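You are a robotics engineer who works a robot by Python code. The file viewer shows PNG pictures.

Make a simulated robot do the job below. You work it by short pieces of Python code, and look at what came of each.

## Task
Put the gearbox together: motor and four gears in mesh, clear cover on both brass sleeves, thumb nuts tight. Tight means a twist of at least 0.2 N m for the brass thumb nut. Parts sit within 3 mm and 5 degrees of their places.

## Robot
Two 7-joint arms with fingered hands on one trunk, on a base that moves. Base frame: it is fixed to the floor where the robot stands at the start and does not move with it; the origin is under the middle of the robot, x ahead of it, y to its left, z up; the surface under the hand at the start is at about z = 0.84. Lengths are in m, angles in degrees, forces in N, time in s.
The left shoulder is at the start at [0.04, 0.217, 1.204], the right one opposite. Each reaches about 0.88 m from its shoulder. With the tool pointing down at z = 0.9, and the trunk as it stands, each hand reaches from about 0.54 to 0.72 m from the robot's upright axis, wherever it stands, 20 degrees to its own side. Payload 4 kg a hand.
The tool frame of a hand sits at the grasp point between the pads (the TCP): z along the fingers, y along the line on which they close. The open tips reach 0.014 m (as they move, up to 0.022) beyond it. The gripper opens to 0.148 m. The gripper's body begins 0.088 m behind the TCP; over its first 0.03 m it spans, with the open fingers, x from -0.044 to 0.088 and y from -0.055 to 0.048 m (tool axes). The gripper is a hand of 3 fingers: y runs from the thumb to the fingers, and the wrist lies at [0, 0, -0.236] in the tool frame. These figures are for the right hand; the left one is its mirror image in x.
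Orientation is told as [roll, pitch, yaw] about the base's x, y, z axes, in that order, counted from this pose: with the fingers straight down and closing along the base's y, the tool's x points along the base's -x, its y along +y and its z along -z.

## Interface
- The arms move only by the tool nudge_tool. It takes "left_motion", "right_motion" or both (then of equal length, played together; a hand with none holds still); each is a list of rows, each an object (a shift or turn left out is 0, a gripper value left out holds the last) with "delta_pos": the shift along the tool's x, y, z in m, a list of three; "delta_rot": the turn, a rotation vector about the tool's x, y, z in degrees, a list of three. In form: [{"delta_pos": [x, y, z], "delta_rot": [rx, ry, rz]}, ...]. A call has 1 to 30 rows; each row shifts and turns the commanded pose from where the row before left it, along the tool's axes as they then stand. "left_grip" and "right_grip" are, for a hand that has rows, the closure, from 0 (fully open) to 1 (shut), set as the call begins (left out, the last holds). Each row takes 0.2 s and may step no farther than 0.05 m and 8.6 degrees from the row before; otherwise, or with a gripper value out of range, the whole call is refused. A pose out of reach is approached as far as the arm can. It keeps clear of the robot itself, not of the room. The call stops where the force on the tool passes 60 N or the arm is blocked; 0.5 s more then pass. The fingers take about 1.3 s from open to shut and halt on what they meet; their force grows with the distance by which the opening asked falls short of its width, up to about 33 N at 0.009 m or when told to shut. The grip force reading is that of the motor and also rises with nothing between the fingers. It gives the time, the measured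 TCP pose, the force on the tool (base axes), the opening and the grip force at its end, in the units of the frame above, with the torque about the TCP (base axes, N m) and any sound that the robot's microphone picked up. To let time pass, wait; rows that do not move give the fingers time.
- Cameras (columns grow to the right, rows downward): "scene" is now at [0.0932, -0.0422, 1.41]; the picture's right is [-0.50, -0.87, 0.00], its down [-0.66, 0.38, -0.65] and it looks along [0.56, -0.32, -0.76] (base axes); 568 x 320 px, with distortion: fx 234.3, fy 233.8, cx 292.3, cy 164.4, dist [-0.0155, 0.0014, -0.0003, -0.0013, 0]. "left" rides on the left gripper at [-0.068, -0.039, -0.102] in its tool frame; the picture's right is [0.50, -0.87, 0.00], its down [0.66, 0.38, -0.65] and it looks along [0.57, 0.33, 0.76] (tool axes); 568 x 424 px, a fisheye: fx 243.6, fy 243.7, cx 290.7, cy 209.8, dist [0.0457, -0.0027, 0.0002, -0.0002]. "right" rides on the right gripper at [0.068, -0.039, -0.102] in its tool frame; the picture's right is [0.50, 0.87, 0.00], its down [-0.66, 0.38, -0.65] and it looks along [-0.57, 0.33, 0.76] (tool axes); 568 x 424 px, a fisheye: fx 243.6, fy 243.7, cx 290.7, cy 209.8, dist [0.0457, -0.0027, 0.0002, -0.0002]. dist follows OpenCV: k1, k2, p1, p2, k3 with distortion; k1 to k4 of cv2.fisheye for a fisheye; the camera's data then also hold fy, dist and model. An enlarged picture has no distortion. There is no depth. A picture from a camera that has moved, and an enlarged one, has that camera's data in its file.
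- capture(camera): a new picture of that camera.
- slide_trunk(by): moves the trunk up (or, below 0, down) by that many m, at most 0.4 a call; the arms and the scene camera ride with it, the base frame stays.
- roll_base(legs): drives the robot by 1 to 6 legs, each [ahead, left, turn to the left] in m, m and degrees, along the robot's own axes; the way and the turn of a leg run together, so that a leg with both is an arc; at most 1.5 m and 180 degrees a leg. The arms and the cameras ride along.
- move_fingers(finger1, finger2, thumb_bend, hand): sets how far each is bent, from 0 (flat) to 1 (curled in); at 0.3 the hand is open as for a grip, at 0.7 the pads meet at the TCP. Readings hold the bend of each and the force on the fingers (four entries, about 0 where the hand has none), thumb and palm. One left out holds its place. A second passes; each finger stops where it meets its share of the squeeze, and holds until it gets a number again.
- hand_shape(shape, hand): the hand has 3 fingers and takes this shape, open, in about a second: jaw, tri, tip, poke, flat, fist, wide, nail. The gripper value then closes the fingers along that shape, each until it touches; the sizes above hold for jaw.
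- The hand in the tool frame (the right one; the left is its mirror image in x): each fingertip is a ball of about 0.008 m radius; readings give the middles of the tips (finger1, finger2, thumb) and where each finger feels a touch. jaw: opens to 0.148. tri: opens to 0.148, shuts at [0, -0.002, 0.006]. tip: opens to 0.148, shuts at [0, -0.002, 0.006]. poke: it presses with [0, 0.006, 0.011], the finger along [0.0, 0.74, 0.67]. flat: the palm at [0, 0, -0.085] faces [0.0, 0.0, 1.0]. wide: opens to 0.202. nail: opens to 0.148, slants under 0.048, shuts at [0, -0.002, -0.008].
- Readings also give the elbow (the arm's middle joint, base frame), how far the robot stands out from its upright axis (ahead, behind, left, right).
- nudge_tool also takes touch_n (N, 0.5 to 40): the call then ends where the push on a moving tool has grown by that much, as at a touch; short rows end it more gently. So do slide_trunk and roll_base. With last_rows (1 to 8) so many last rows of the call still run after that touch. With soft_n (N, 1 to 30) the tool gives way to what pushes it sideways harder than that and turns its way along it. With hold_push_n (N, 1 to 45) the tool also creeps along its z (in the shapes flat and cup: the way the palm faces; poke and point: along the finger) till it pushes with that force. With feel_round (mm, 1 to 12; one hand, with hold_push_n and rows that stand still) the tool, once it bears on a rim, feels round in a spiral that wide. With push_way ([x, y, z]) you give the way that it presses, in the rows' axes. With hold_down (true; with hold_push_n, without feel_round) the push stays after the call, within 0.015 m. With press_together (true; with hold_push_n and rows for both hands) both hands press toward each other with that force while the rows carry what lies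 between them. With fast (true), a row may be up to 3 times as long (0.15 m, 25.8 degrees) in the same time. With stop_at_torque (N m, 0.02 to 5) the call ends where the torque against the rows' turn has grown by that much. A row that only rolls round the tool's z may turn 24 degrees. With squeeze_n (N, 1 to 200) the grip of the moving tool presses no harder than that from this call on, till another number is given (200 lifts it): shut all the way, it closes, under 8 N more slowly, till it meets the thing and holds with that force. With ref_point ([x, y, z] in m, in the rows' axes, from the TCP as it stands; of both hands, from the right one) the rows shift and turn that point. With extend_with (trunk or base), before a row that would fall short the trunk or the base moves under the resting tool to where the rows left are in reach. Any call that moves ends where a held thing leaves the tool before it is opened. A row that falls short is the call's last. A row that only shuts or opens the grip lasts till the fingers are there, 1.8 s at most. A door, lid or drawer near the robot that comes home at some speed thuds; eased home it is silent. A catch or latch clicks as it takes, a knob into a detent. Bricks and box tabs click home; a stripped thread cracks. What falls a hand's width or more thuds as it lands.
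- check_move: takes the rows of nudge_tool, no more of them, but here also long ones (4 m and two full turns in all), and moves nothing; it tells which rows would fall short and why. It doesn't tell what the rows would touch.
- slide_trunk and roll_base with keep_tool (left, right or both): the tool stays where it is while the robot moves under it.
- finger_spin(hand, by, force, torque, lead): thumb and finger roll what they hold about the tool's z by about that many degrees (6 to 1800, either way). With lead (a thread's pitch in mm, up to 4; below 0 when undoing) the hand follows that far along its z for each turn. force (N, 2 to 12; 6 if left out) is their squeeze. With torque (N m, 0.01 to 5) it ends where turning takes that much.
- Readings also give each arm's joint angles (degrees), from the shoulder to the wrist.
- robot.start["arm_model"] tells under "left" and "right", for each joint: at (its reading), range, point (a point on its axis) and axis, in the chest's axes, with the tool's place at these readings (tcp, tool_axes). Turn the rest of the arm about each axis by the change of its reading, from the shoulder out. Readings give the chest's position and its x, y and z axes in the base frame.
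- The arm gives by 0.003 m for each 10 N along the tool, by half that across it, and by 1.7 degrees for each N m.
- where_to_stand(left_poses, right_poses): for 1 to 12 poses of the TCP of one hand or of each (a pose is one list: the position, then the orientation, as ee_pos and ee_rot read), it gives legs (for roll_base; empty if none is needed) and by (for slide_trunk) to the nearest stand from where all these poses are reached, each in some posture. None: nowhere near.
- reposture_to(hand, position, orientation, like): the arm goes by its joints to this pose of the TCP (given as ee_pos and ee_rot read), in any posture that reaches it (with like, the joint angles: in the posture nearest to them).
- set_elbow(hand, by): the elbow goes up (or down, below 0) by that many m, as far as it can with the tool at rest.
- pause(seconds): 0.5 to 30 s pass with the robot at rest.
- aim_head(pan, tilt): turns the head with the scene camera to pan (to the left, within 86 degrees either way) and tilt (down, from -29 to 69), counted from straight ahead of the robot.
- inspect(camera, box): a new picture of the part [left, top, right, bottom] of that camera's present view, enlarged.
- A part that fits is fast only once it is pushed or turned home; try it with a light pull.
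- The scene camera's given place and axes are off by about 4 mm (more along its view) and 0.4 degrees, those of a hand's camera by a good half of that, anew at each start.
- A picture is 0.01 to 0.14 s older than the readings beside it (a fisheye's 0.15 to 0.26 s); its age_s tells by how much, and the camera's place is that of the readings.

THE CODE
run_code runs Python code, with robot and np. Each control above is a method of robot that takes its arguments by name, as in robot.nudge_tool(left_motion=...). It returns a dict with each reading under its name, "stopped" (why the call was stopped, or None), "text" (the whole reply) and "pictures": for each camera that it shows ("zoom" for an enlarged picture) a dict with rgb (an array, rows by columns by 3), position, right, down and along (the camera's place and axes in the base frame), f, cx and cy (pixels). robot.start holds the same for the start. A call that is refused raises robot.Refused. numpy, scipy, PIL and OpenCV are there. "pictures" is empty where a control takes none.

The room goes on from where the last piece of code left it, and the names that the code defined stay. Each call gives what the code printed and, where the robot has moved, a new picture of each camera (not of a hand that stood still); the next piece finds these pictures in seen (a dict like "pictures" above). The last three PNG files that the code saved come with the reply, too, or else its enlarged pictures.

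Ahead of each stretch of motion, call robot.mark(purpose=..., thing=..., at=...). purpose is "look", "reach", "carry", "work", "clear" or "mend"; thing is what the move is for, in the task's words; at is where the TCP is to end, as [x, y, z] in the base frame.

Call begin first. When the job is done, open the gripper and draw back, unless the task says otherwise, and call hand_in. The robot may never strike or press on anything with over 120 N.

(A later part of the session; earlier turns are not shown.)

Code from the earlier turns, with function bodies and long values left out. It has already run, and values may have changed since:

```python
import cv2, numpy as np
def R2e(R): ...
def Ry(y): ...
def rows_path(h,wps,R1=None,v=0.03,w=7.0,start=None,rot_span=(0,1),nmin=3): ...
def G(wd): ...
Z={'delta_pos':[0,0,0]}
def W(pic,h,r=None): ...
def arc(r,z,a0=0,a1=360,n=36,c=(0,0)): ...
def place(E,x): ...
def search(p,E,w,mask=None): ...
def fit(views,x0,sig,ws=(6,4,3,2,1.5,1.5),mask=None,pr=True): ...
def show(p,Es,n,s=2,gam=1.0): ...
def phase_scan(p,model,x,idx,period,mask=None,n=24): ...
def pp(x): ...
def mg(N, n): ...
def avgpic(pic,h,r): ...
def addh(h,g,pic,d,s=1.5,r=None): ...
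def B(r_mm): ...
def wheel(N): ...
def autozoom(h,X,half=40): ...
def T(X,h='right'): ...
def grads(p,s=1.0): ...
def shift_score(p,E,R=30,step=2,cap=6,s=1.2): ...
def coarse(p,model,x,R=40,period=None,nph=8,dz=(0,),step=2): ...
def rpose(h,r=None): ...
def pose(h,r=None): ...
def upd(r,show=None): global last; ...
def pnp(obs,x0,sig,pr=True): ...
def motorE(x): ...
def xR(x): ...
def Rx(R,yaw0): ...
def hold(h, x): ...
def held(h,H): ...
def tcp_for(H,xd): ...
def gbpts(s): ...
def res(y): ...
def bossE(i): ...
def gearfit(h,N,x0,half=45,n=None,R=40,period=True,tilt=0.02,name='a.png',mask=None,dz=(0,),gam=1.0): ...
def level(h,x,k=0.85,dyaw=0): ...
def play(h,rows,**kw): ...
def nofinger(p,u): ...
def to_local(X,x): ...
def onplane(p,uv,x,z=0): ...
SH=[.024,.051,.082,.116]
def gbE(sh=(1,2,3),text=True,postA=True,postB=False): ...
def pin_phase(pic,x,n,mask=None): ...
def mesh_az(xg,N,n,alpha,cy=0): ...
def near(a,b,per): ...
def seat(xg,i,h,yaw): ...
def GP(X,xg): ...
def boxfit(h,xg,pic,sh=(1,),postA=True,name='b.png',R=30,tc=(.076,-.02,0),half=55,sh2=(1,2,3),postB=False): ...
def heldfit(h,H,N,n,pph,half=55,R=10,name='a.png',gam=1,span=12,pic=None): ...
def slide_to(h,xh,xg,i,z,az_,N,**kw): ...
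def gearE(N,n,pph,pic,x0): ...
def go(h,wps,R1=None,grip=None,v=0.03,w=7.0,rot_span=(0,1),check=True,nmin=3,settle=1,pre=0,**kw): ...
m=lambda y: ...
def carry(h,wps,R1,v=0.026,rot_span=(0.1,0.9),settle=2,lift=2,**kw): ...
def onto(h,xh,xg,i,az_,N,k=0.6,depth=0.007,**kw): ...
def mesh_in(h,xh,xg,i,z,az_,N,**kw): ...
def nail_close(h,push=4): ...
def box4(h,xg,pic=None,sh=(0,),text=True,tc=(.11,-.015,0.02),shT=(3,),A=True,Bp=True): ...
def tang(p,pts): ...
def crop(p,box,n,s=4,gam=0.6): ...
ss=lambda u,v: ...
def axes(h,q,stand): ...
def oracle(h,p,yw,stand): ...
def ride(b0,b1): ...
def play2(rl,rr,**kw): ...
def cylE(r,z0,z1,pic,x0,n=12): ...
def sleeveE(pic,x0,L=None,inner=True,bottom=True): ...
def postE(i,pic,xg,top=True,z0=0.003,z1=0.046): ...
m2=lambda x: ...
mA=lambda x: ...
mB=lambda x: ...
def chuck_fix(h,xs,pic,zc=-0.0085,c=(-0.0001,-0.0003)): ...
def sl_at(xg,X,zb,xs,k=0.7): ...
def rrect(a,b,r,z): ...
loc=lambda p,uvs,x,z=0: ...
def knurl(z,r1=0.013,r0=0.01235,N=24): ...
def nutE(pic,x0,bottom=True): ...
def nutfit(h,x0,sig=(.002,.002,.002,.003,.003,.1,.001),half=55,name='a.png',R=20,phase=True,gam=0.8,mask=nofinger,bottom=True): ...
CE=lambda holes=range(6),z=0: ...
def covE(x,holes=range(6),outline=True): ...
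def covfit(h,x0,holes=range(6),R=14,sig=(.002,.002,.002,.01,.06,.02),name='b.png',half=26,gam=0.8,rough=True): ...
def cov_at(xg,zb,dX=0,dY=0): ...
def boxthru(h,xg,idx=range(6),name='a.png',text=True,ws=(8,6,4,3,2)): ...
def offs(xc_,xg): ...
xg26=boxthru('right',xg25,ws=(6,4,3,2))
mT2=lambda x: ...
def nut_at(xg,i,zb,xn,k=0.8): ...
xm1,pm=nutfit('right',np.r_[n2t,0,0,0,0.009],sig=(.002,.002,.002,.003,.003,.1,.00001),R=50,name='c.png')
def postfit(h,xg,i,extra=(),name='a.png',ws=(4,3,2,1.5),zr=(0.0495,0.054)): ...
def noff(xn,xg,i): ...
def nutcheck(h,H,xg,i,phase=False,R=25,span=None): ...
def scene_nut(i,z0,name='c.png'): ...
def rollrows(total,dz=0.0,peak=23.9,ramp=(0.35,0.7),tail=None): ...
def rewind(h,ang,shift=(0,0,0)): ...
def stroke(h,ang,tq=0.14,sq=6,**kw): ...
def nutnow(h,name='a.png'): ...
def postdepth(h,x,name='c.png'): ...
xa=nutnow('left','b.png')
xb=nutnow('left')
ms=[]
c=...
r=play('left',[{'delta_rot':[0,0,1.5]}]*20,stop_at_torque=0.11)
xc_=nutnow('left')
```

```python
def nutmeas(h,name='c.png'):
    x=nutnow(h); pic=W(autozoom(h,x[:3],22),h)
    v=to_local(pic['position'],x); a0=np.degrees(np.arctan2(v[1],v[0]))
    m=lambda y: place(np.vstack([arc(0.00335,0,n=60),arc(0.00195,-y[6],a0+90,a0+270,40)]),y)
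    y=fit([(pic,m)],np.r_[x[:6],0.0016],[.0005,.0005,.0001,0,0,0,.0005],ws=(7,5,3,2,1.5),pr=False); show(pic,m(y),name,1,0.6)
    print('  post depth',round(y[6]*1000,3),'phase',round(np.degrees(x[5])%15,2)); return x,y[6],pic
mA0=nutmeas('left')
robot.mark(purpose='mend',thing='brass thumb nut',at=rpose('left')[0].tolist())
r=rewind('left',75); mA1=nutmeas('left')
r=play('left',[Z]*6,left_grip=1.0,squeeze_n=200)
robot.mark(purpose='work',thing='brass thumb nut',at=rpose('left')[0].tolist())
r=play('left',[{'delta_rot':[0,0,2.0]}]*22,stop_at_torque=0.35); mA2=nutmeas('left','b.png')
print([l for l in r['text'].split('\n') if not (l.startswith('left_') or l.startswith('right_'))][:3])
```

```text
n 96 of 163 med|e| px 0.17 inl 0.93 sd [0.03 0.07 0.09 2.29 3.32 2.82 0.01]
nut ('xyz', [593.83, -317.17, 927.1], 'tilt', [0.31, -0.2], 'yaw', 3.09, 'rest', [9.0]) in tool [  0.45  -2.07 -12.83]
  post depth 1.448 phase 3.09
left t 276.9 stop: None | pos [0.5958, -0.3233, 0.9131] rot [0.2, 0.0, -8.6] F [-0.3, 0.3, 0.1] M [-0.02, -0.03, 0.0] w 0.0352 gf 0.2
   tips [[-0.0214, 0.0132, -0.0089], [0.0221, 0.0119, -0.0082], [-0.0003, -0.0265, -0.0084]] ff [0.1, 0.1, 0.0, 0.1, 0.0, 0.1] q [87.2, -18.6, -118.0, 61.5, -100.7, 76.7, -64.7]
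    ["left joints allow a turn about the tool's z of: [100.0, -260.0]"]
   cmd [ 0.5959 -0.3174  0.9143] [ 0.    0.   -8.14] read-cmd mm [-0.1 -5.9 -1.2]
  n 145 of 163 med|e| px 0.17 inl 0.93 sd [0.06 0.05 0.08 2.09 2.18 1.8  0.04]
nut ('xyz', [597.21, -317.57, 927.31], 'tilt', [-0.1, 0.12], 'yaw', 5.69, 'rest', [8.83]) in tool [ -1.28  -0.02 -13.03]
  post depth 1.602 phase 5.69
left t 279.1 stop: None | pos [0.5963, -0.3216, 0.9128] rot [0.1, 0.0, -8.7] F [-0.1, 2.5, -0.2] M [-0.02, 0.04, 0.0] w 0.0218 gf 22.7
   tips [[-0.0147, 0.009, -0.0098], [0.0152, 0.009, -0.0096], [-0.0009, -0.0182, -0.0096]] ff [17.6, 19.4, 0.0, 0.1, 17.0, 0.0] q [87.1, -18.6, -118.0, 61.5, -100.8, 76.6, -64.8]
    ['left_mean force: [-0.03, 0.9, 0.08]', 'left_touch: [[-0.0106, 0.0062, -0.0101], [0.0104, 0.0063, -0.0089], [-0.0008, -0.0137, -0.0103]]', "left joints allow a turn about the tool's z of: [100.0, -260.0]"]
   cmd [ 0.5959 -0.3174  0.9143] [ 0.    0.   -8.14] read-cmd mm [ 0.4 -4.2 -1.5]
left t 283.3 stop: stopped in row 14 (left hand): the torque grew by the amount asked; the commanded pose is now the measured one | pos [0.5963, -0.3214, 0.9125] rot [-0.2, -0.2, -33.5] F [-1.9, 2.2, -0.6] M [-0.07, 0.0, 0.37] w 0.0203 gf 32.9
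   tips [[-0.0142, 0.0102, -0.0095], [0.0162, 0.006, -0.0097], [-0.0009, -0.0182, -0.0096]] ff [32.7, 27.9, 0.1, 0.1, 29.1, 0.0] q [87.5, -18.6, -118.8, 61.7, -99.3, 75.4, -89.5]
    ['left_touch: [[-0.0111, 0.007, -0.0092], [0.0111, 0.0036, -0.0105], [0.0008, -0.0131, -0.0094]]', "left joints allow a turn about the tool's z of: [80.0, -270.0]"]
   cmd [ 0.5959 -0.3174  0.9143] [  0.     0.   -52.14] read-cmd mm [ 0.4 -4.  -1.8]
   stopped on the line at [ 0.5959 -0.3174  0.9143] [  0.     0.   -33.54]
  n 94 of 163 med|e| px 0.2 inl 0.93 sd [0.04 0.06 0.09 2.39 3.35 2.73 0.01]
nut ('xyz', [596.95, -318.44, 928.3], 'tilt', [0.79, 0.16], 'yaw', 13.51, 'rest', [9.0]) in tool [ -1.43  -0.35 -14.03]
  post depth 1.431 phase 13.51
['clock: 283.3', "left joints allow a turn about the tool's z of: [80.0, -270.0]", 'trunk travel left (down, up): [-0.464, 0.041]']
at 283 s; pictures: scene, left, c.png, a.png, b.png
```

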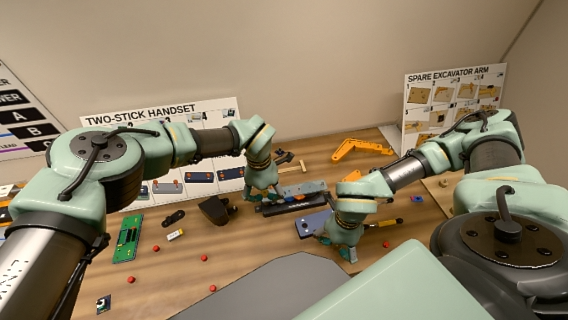

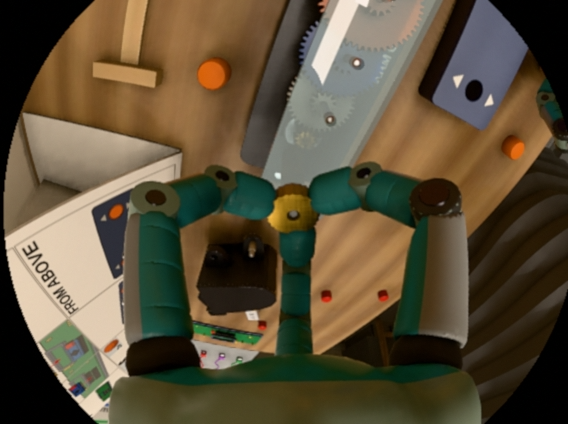

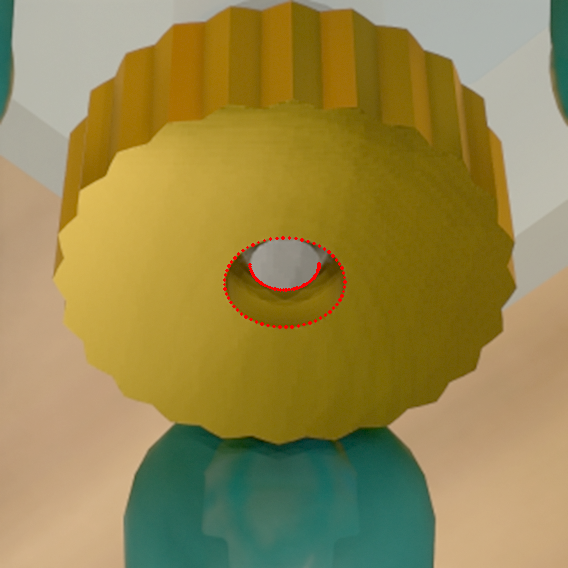

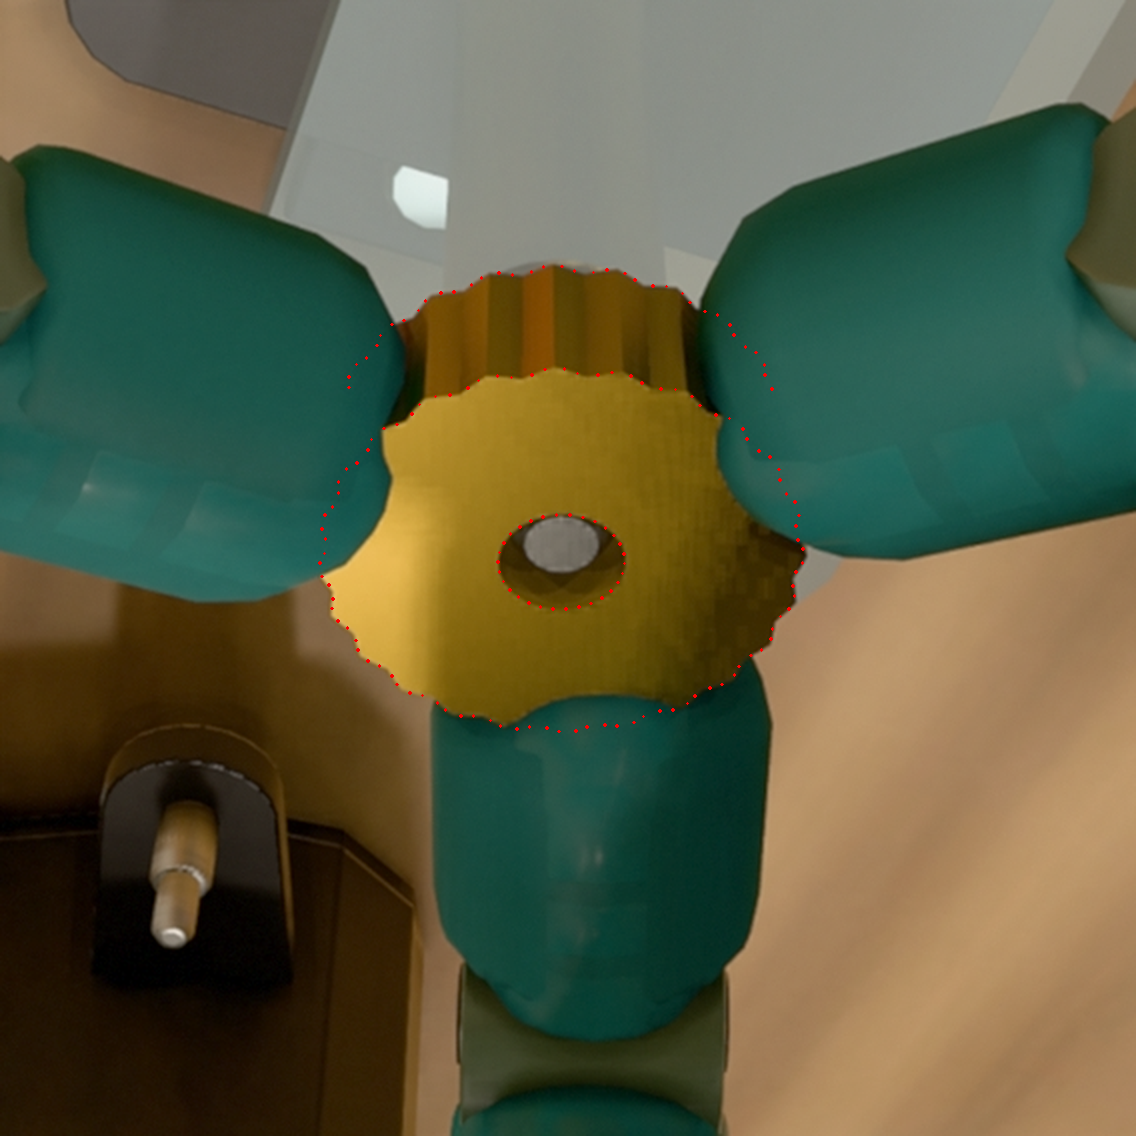

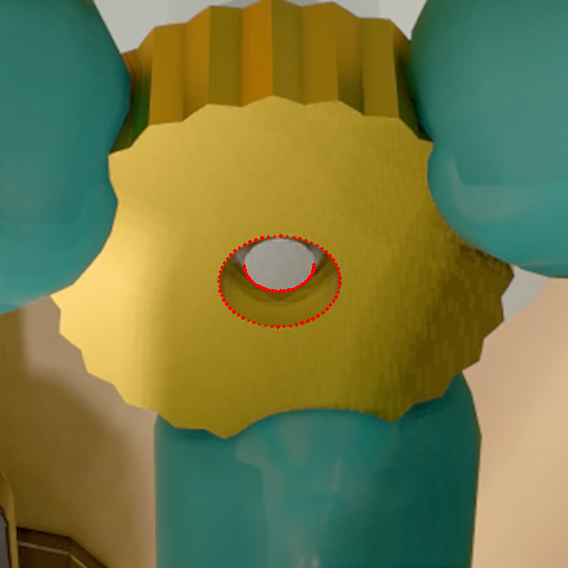

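```python
xm1,pm=nutfit('right',xm1,sig=(.002,.002,.002,.003,.003,.1,.00001),R=20,phase=False,name='c.png')
p,R=pose('left'); tN=xm1[:3]-[0,0,0.0121]
rl=[Z,Z]+rows_path('left',[p+[0,0,0.035]],None,0.01)+[Z]
rr=rows_path('right',[np.r_[tN[:2],tN[2]+0.012],tN],None,0.005,nmin=len(rl)-1)+[Z]
robot.mark(purpose='reach',thing='brass thumb nut',at=tN.tolist())
r=play2(rl,rr,left_grip=G(0.036))
xA,pn=nutfit('left',np.r_[mA2[0][:3],0,0,mA2[0][5],0.009],sig=(.002,.002,.002,.03,.03,.1,.00001),R=35,half=45); print('phase',np.degrees(xA[5])%15)
xm2,pm=nutfit('right',xm1,sig=(.002,.002,.002,.003,.003,.1,.00001),R=20,phase=False,name='b.png')
```

```text
n 156 of 163 med|e| px 0.22 inl 0.86 sd [0.05 0.02 0.09 2.27 1.84 1.8  0.01]
nut ('xyz', [443.14, -508.4, 855.8], 'tilt', [-0.31, 0.29], 'yaw', 13.6, 'rest', [8.99]) in tool [ 1.03 -0.63 10.7 ]
left t 285.1 stop: None | pos [0.5965, -0.3216, 0.9474] rot [-0.2, -0.3, -34.2] F [0.2, 0.4, 0.0] M [0.0, 0.0, 0.02] w 0.0359 gf 0.1
   tips [[-0.023, 0.0128, -0.0074], [0.0234, 0.0133, -0.008], [0.0004, -0.0259, -0.0088]] ff [0.1, 0.1, 0.0, 0.1, 0.1, 0.0] q [91.8, -17.6, -117.0, 65.0, -98.0, 77.5, -89.8]
    ["left joints allow a turn about the tool's z of: [80.0, -270.0]", "right joints allow a turn about the tool's z of: [180.0, -200.0]"]
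   cmd [ 0.5959 -0.3174  0.9493] [  0.     0.   -33.54] read-cmd mm [ 0.6 -4.2 -1.9]
right t 285.1 stop: None | pos [0.4434, -0.5104, 0.8426] rot [-0.1, 0.0, 165.3] F [-0.2, 0.0, -0.7] M [-0.01, -0.01, -0.05] w 0.0365 gf 0.1
   tips [[0.0229, 0.013, -0.0081], [-0.0217, 0.0132, -0.0078], [0.0001, -0.0259, -0.0082]] ff [0.1, 0.1, 0.0, 0.0, 0.0, 0.1] q [55.4, 64.9, -104.5, 136.9, -160.7, 85.7, 4.5]
    ["left joints allow a turn about the tool's z of: [80.0, -270.0]", "right joints allow a turn about the tool's z of: [180.0, -200.0]"]
   cmd [ 0.4431 -0.5084  0.8437] [  0.   0. 165.] read-cmd mm [ 0.3 -2.  -1.1]
  n 160 of 163 med|e| px 0.23 inl 0.93 sd [0.03 0.06 0.1  2.19 2.27 1.54 0.05]
nut ('xyz', [597.36, -318.17, 930.09], 'tilt', [0.13, -0.07], 'yaw', 14.33, 'rest', [8.7]) in tool [-1.62  0.11 19.18]
phase 14.331571484382845
  n 154 of 163 med|e| px 0.25 inl 0.94 sd [0.05 0.02 0.07 1.72 1.6  1.66 0.01]
nut ('xyz', [442.94, -508.12, 854.85], 'tilt', [-0.31, 0.23], 'yaw', 13.65, 'rest', [8.99]) in tool [ -0.26  -0.21 -11.15]
at 285 s; pictures: scene, right, left, c.png, a.png, b.png
```

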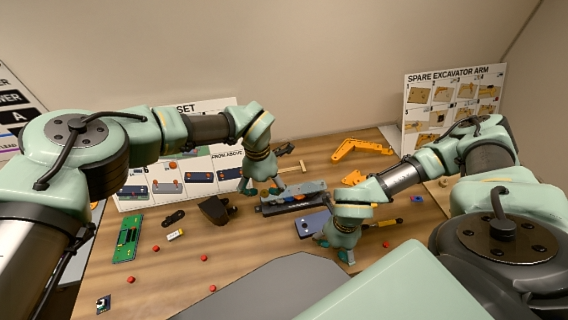

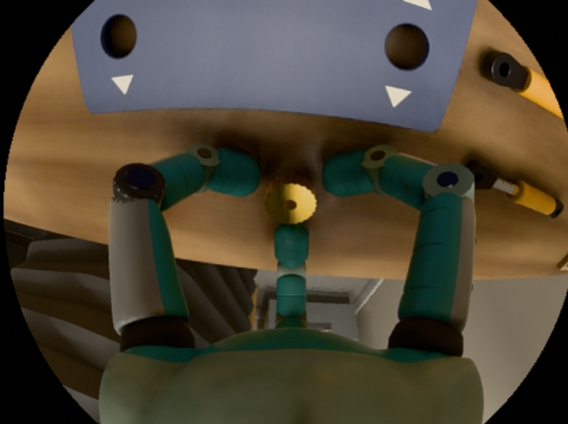

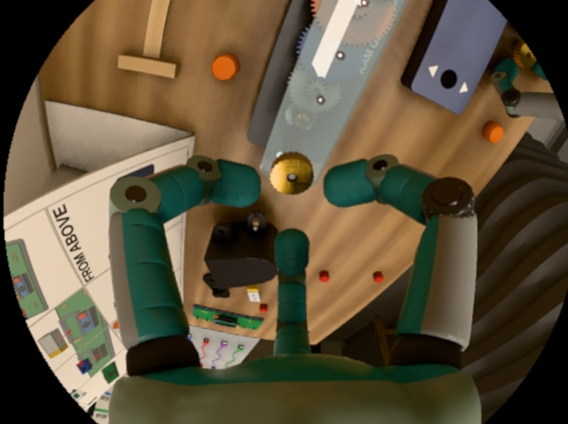

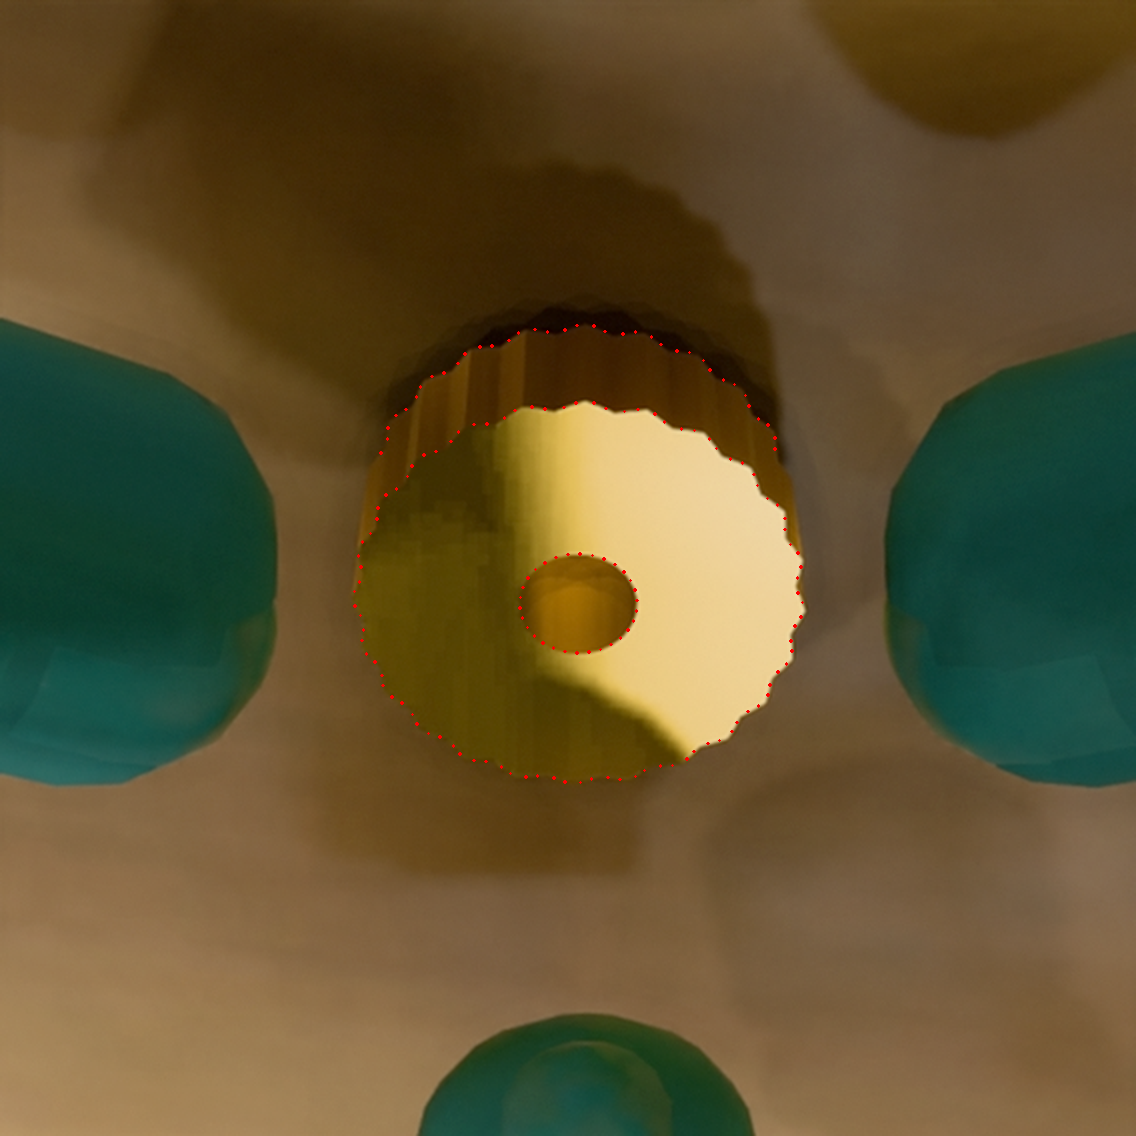

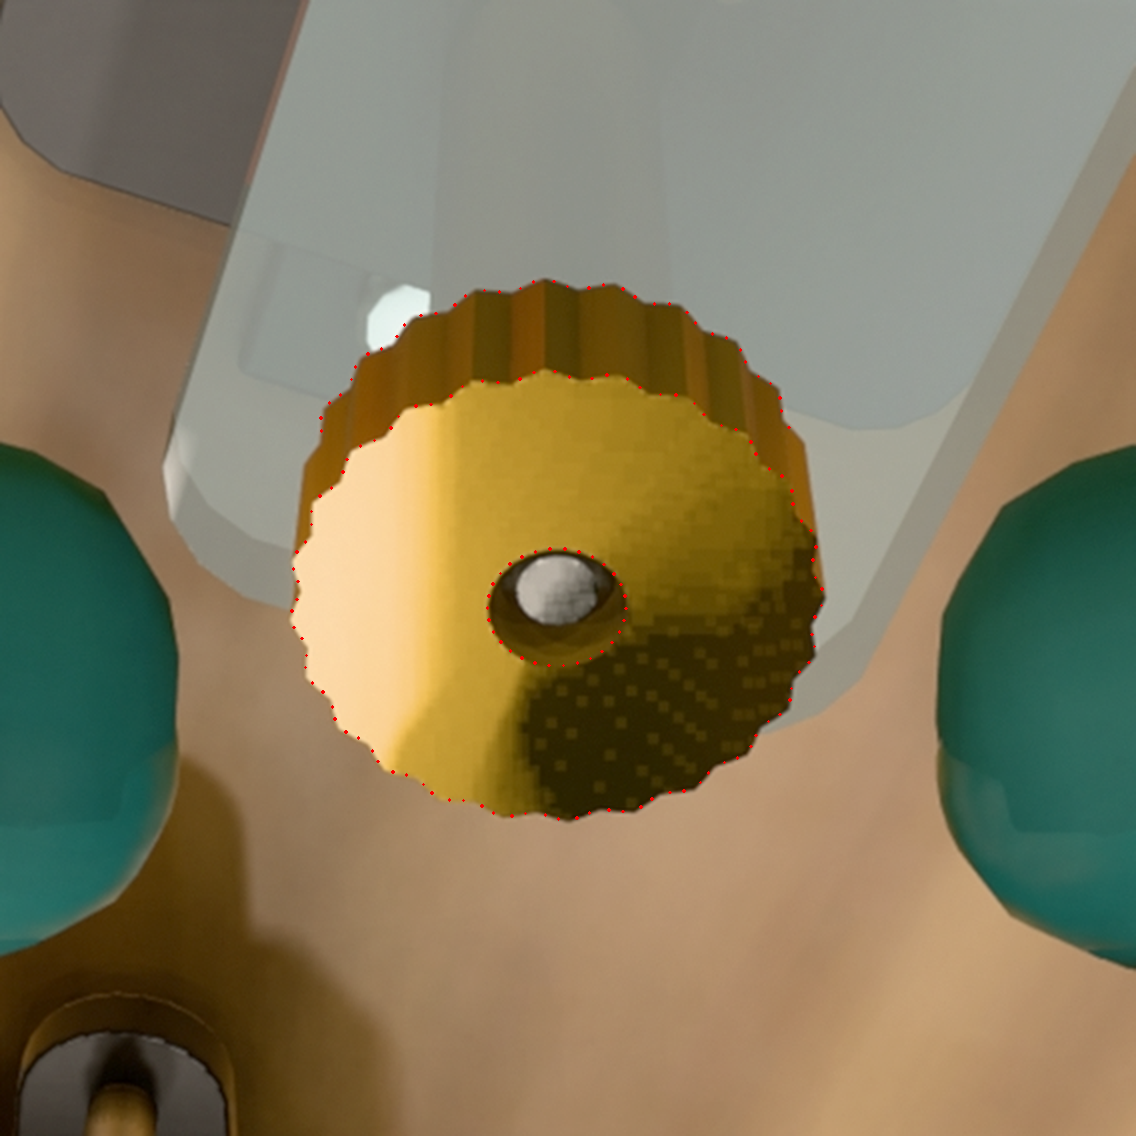

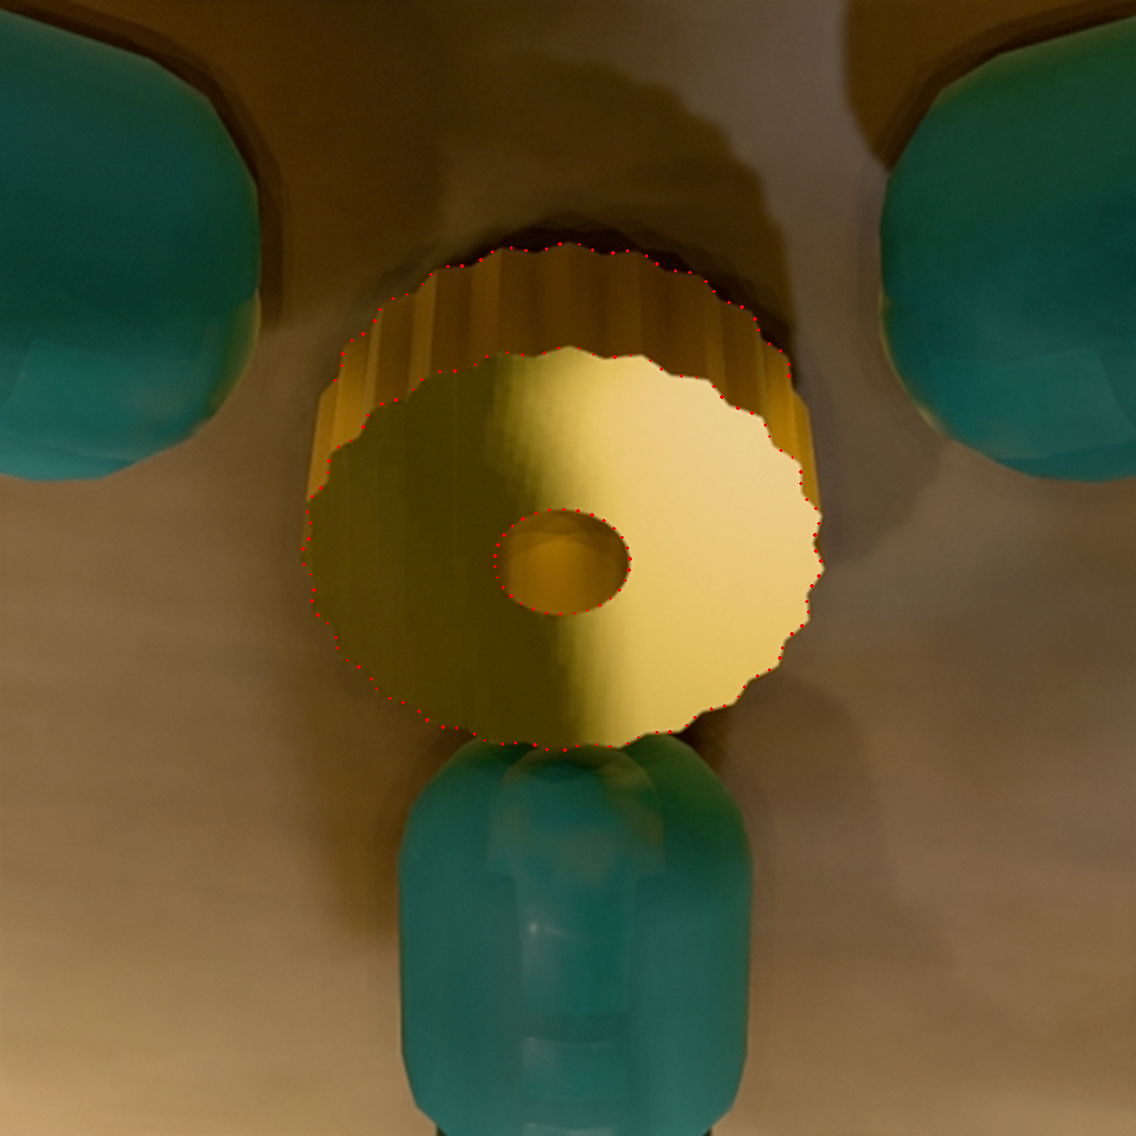

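```python
p,R=pose('left'); rest=np.array([0.47,-0.12,1.04])
robot.mark(purpose='clear',thing='brass thumb nut',at=rest.tolist())
rl=rows_path('left',[p+[-0.02,0.015,0.04],rest],Ry(-15),0.035)
r=play2(rl,[{'delta_pos':[0,0,0.0007]}],right_grip=1.0,squeeze_n=8)
xm3,pm=nutfit('right',xm2,sig=(.002,.002,.002,.03,.03,.1,.00001),R=25,phase=False,name='b.png')
Hm=hold('right',xm3[:6]); NH=0.013
xd=xm3.copy(); xd[5]+=np.radians(280-165); xd[3:5]=0
ptr,Rtr=tcp_for(Hm,nut_at(xg26,5,0.0594+0.011,xd)); print(ptr,R2e(Rtr))
```

```text
left t 288.4 stop: None | pos [0.4717, -0.124, 1.0382] rot [-0.2, -0.2, -15.6] F [-0.1, -0.6, -0.6] M [0.02, -0.01, 0.02] w 0.0358 gf 0.1
   tips [[-0.023, 0.0128, -0.0074], [0.0234, 0.0133, -0.008], [0.0004, -0.0259, -0.0088]] ff [0.1, 0.0, 0.0, 0.1, 0.0, 0.0] q [108.0, 19.8, -117.2, 113.3, -103.1, 75.8, -62.3]
    ["left joints allow a turn about the tool's z of: [110.0, -270.0]", "right joints allow a turn about the tool's z of: [180.0, -200.0]"]
   cmd [ 0.47 -0.12  1.04] [  0.   0. -15.] read-cmd mm [ 1.7 -4.  -1.8]
right t 288.4 stop: None | pos [0.4443, -0.5101, 0.8421] rot [-0.2, 0.0, 165.3] F [1.1, 0.3, 0.3] M [0.0, 0.02, -0.01] w 0.0218 gf 8.2
   tips [[0.0163, 0.0095, -0.0088], [-0.0153, 0.0088, -0.0077], [-0.0001, -0.0204, -0.0078]] ff [6.1, 6.1, 0.0, 0.0, 5.9, 0.0] q [55.2, 65.1, -104.5, 136.8, -160.7, 85.3, 4.4]
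    ['right_touch: [[0.0117, 0.0042, -0.0088], [-0.0101, 0.0062, -0.0088], [0.0014, -0.0136, -0.0082]]', "left joints allow a turn about the tool's z of: [110.0, -270.0]", "right joints allow a turn about the tool's z of: [180.0, -200.0]"]
   cmd [ 0.4431 -0.5084  0.843 ] [  0.   0. 165.] read-cmd mm [ 1.2 -1.7 -0.9]
  n 108 of 163 med|e| px 0.24 inl 0.95 sd [0.06 0.02 0.08 2.91 2.15 2.32 0.01]
nut ('xyz', [444.81, -507.26, 855.67], 'tilt', [-1.16, 0.62], 'yaw', 14.02, 'rest', [8.98]) in tool [  1.32  -1.53 -12.67]
[ 0.6163 -0.4975  0.9367] [ -1.4296   0.3153 -80.0041]
at 288 s; pictures: scene, right, left, b.png
```

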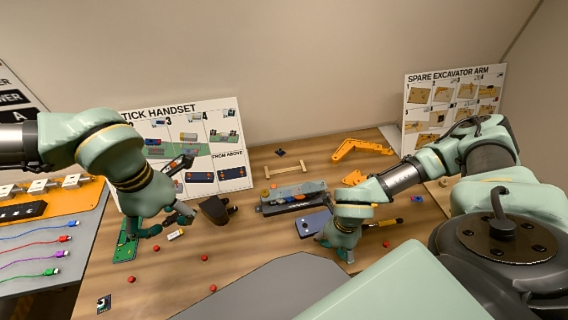

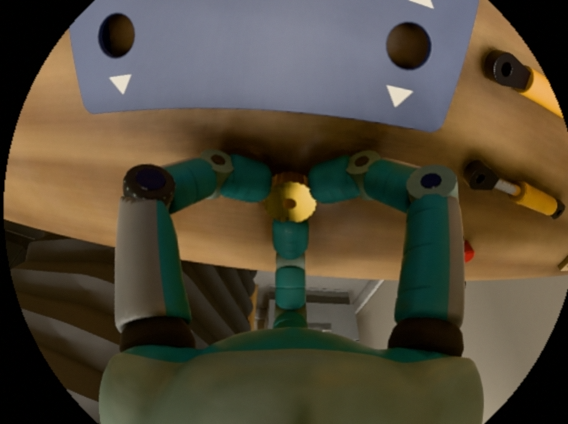

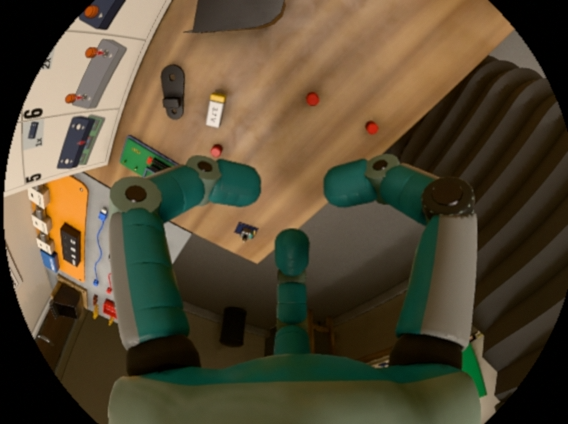

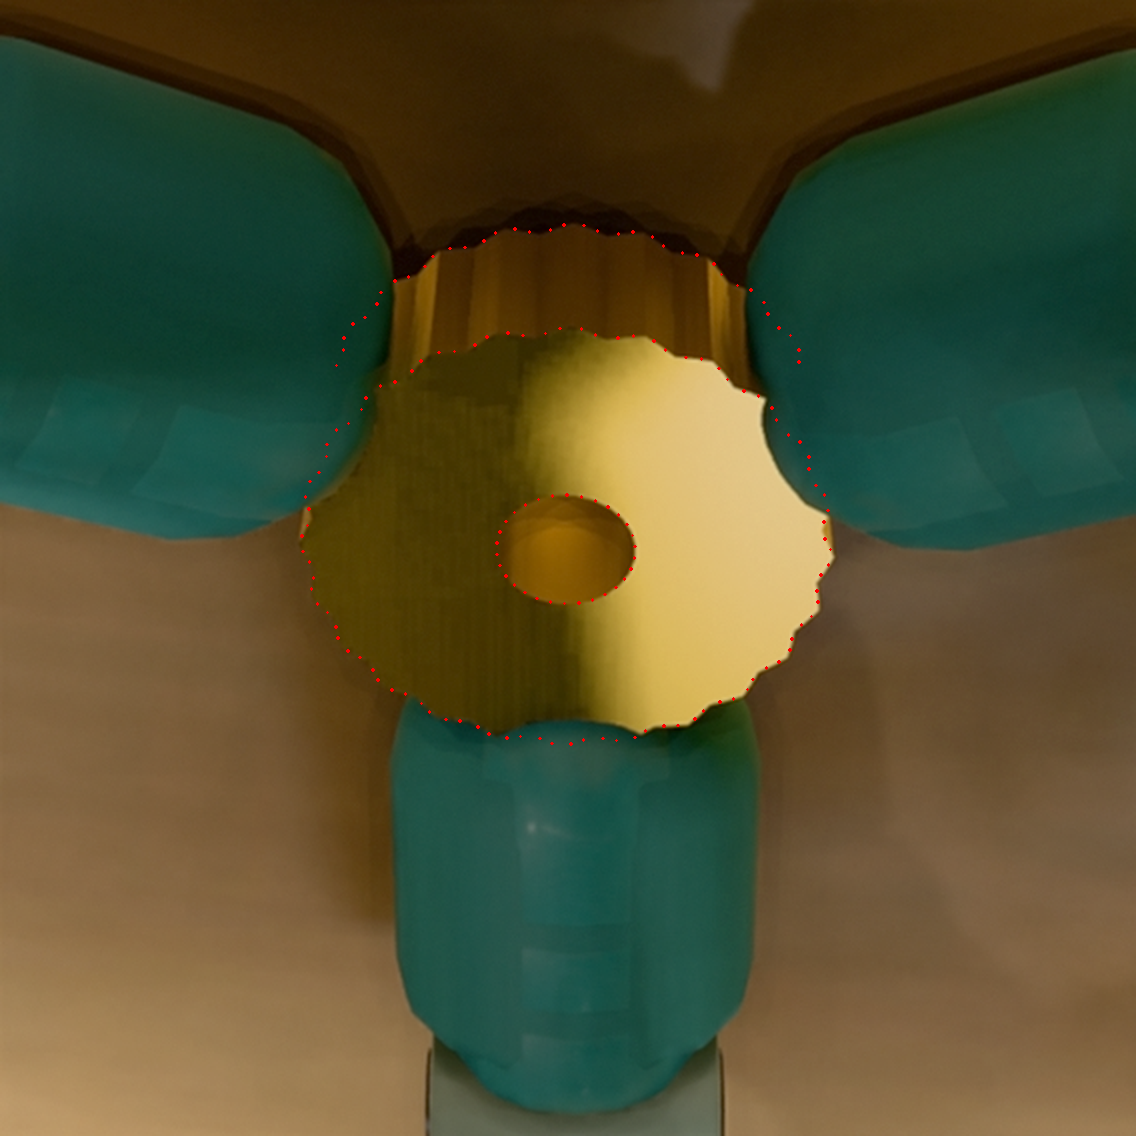

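```python
robot.mark(purpose='carry',thing='brass thumb nut',at=(ptr-[0,0,0.016]).tolist())
r=carry('right',[[0.452,-0.507,0.885],[0.49,-0.504,0.922],[0.555,-0.50,0.952],ptr+[-0.012,0,0.008],ptr],115.0,rot_span=(0.1,0.97),lift=1)
Hm=(Hm[0],Hm[1],Hm[2]+np.radians(115))
xm4,pm=nutfit('right',np.r_[held('right',Hm),0.009],sig=(.002,.002,.002,.03,.03,.1,.00001),phase=False,R=20,half=70,name='c.png')
p2=W(autozoom('right',GP([0.085,0,0.04],xg26),90),'right'); show(p2,[gbE((0,1,2,3),True,False,False)(xg26)],'b.png',gam=0.8)
```

```text
right t 294.3 stop: None | pos [0.6169, -0.4992, 0.9345] rot [0.1, 0.4, -79.6] F [-0.1, -0.2, -0.2] M [0.02, 0.02, 0.02] w 0.0225 gf 8.0
   tips [[0.0163, 0.0095, -0.0088], [-0.0151, 0.0082, -0.0079], [0.0001, -0.02, -0.0087]] ff [6.1, 5.8, 0.0, 0.1, 5.9, 0.0] q [90.2, 63.1, -113.9, 114.6, -123.4, 80.5, -136.8]
    ['right_mean force: [0.26, 0.11, -0.91]', 'right_touch: [[0.0114, 0.0047, -0.0089], [-0.0104, 0.0058, -0.0074], [0.001, -0.0138, -0.0085]]', "right joints allow a turn about the tool's z of: [340.0, -40.0]"]
   cmd [ 0.6163 -0.4975  0.9367] [  0.   0. -80.] read-cmd mm [ 0.6 -1.7 -2.2]
  n 103 of 163 med|e| px 0.12 inl 0.95 sd [0.04 0.05 0.09 3.01 3.2  2.73 0.01]
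nut ('xyz', [614.59, -496.69, 949.07], 'tilt', [-0.28, 0.14], 'yaw', 128.97, 'rest', [9.0]) in tool [  1.05  -1.55 -12.38]
at 294 s; pictures: scene, right, c.png, b.png
```

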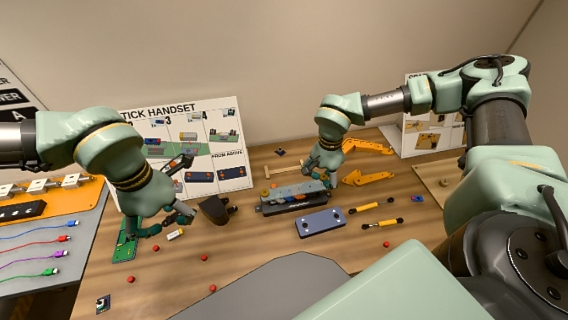

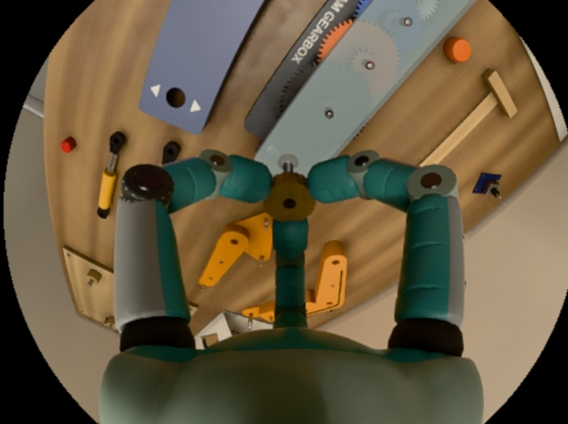

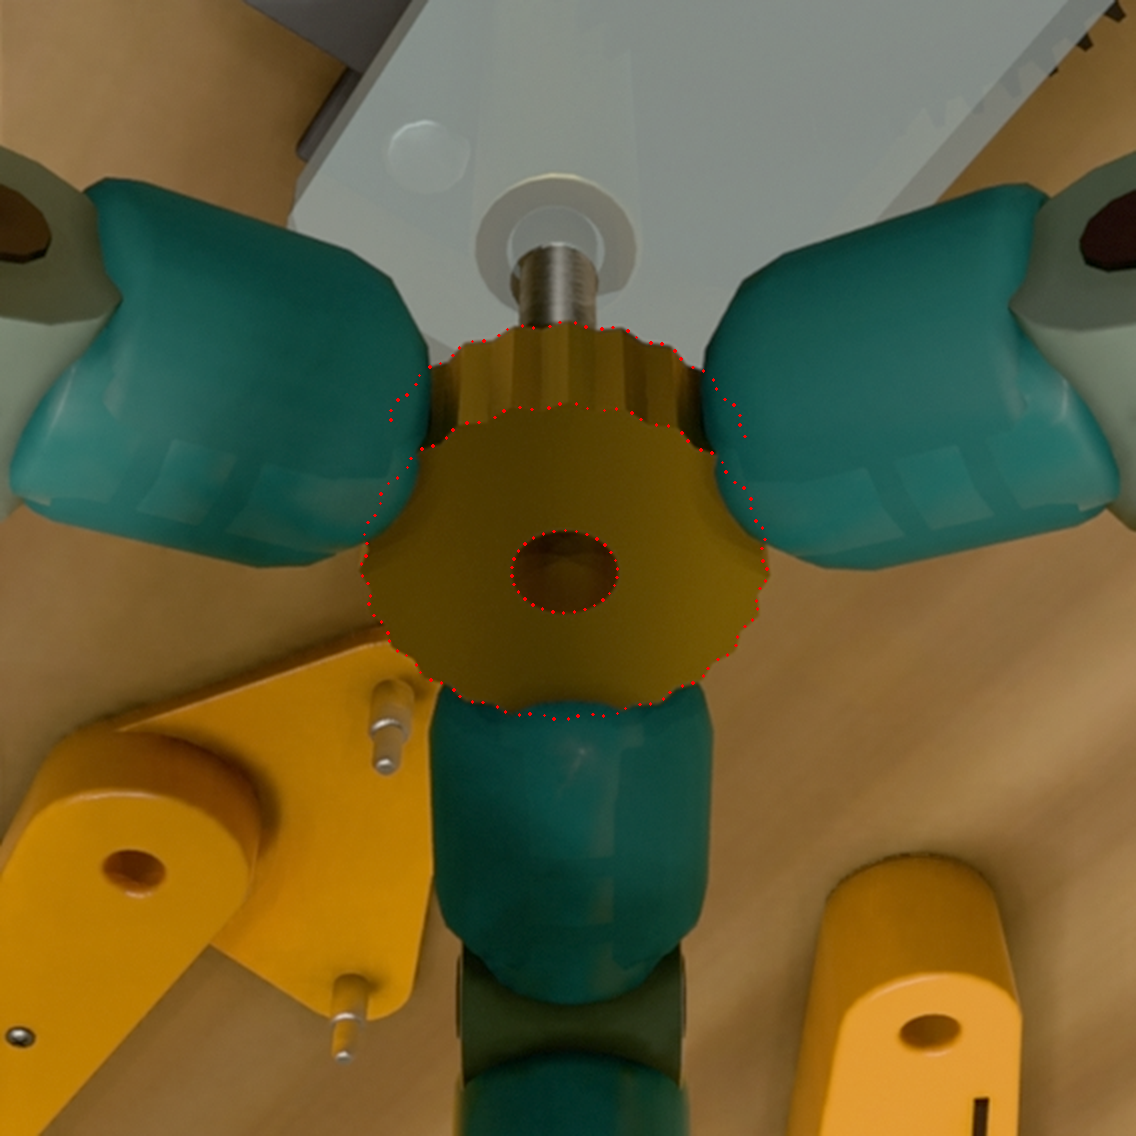

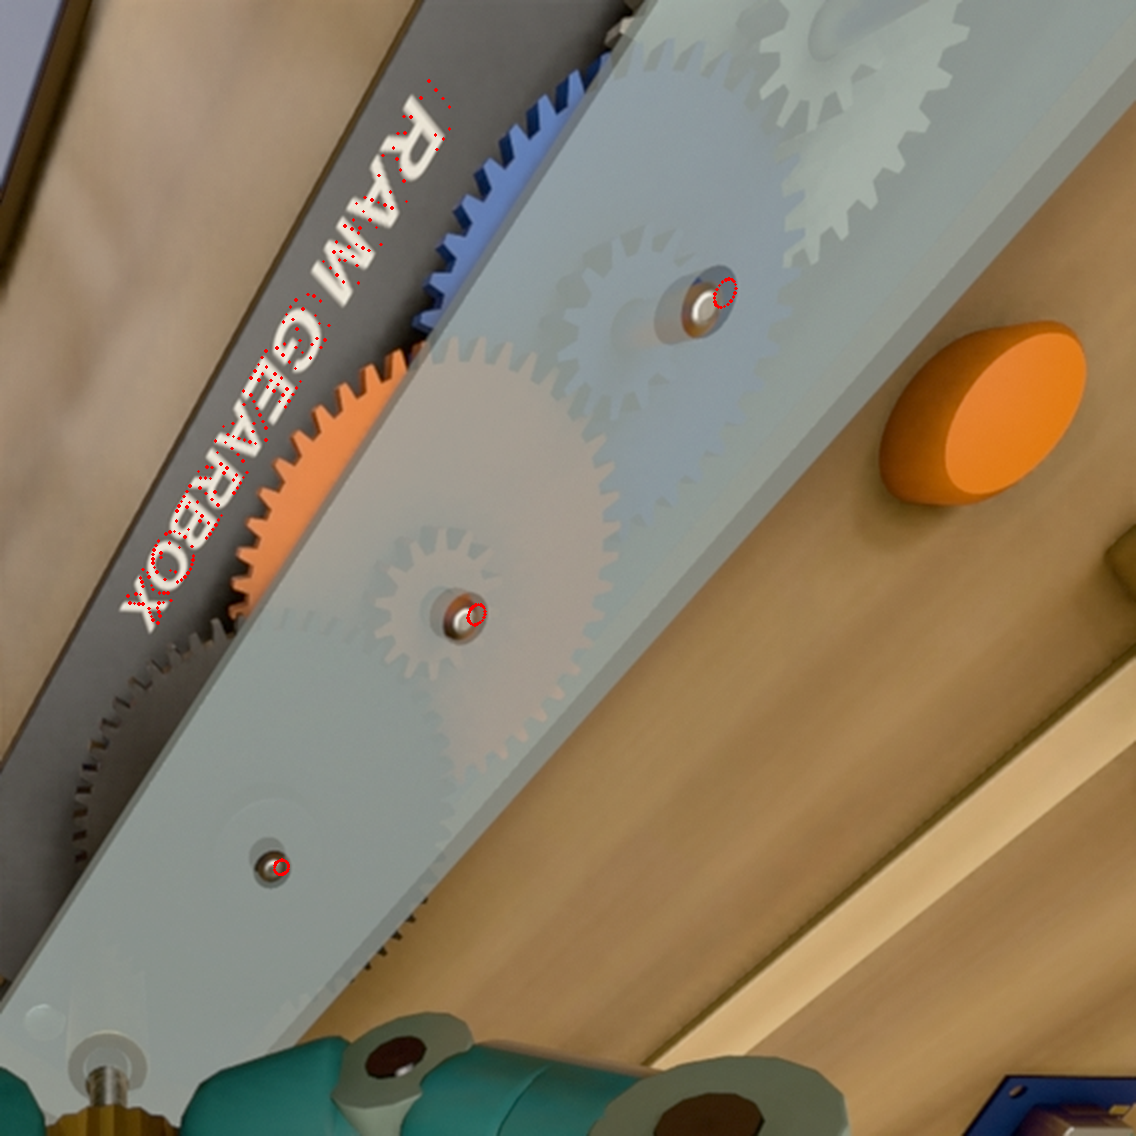

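```python
obs=[(p2,uv,[SH[i],0,0.0472]) for i,uv in [(1,(705,310)),(2,(463,618)),(3,(272,868))]]+[(pm,(556,247),[0.156-0.0002,0,0.0423])]
x=pnp(obs,xg26,[.003,.003,.003,.003,.003,.005]); print(pp(x))
mX=gbE((1,2,3),True,False,False); x=fit([(p2,mX)],x,[.002,.002,.002,.003,.003,.005],ws=(5,4,3,2,1.5)); print(pp(x)); noff(xm4,x,5)
xgR3=postfit('right',x,5,[(p2,mX)]); noff(xm4,xgR3,5); show(p2,mX(xgR3),'b.png',1)
```

```text
res px(2x) [-0.1, -2.2, -0.0, 3.4, -0.4, 1.7, 0.4, -1.5] sd [0.27 0.11 0.37 2.7  2.99 1.83]
('xyz', [598.36, -342.65, 864.49], 'tilt', [-0.16, 0.17], 'yaw', -84.2, 'rest', [])
  n 286 of 286 med|e| px 0.12 inl 0.92 sd [0.07 0.02 0.14 1.22 1.38 0.82]
('xyz', [598.65, -342.75, 864.13], 'tilt', [-0.38, -0.44], 'yaw', -84.16, 'rest', [])
nut bottom [-0.66  0.66 70.79] top [-0.62  0.79 83.79]
  n 313 of 330 med|e| px 0.15 inl 0.89 sd [0.05 0.02 0.08 1.02 1.03 0.63]
box ('xyz', [598.54, -342.73, 864.03], 'tilt', [-0.42, -0.26], 'yaw', -84.09)
nut bottom [-0.6   0.34 70.85] top [-0.56  0.43 83.85]
at 294 s; pictures: a.png, b.png
```

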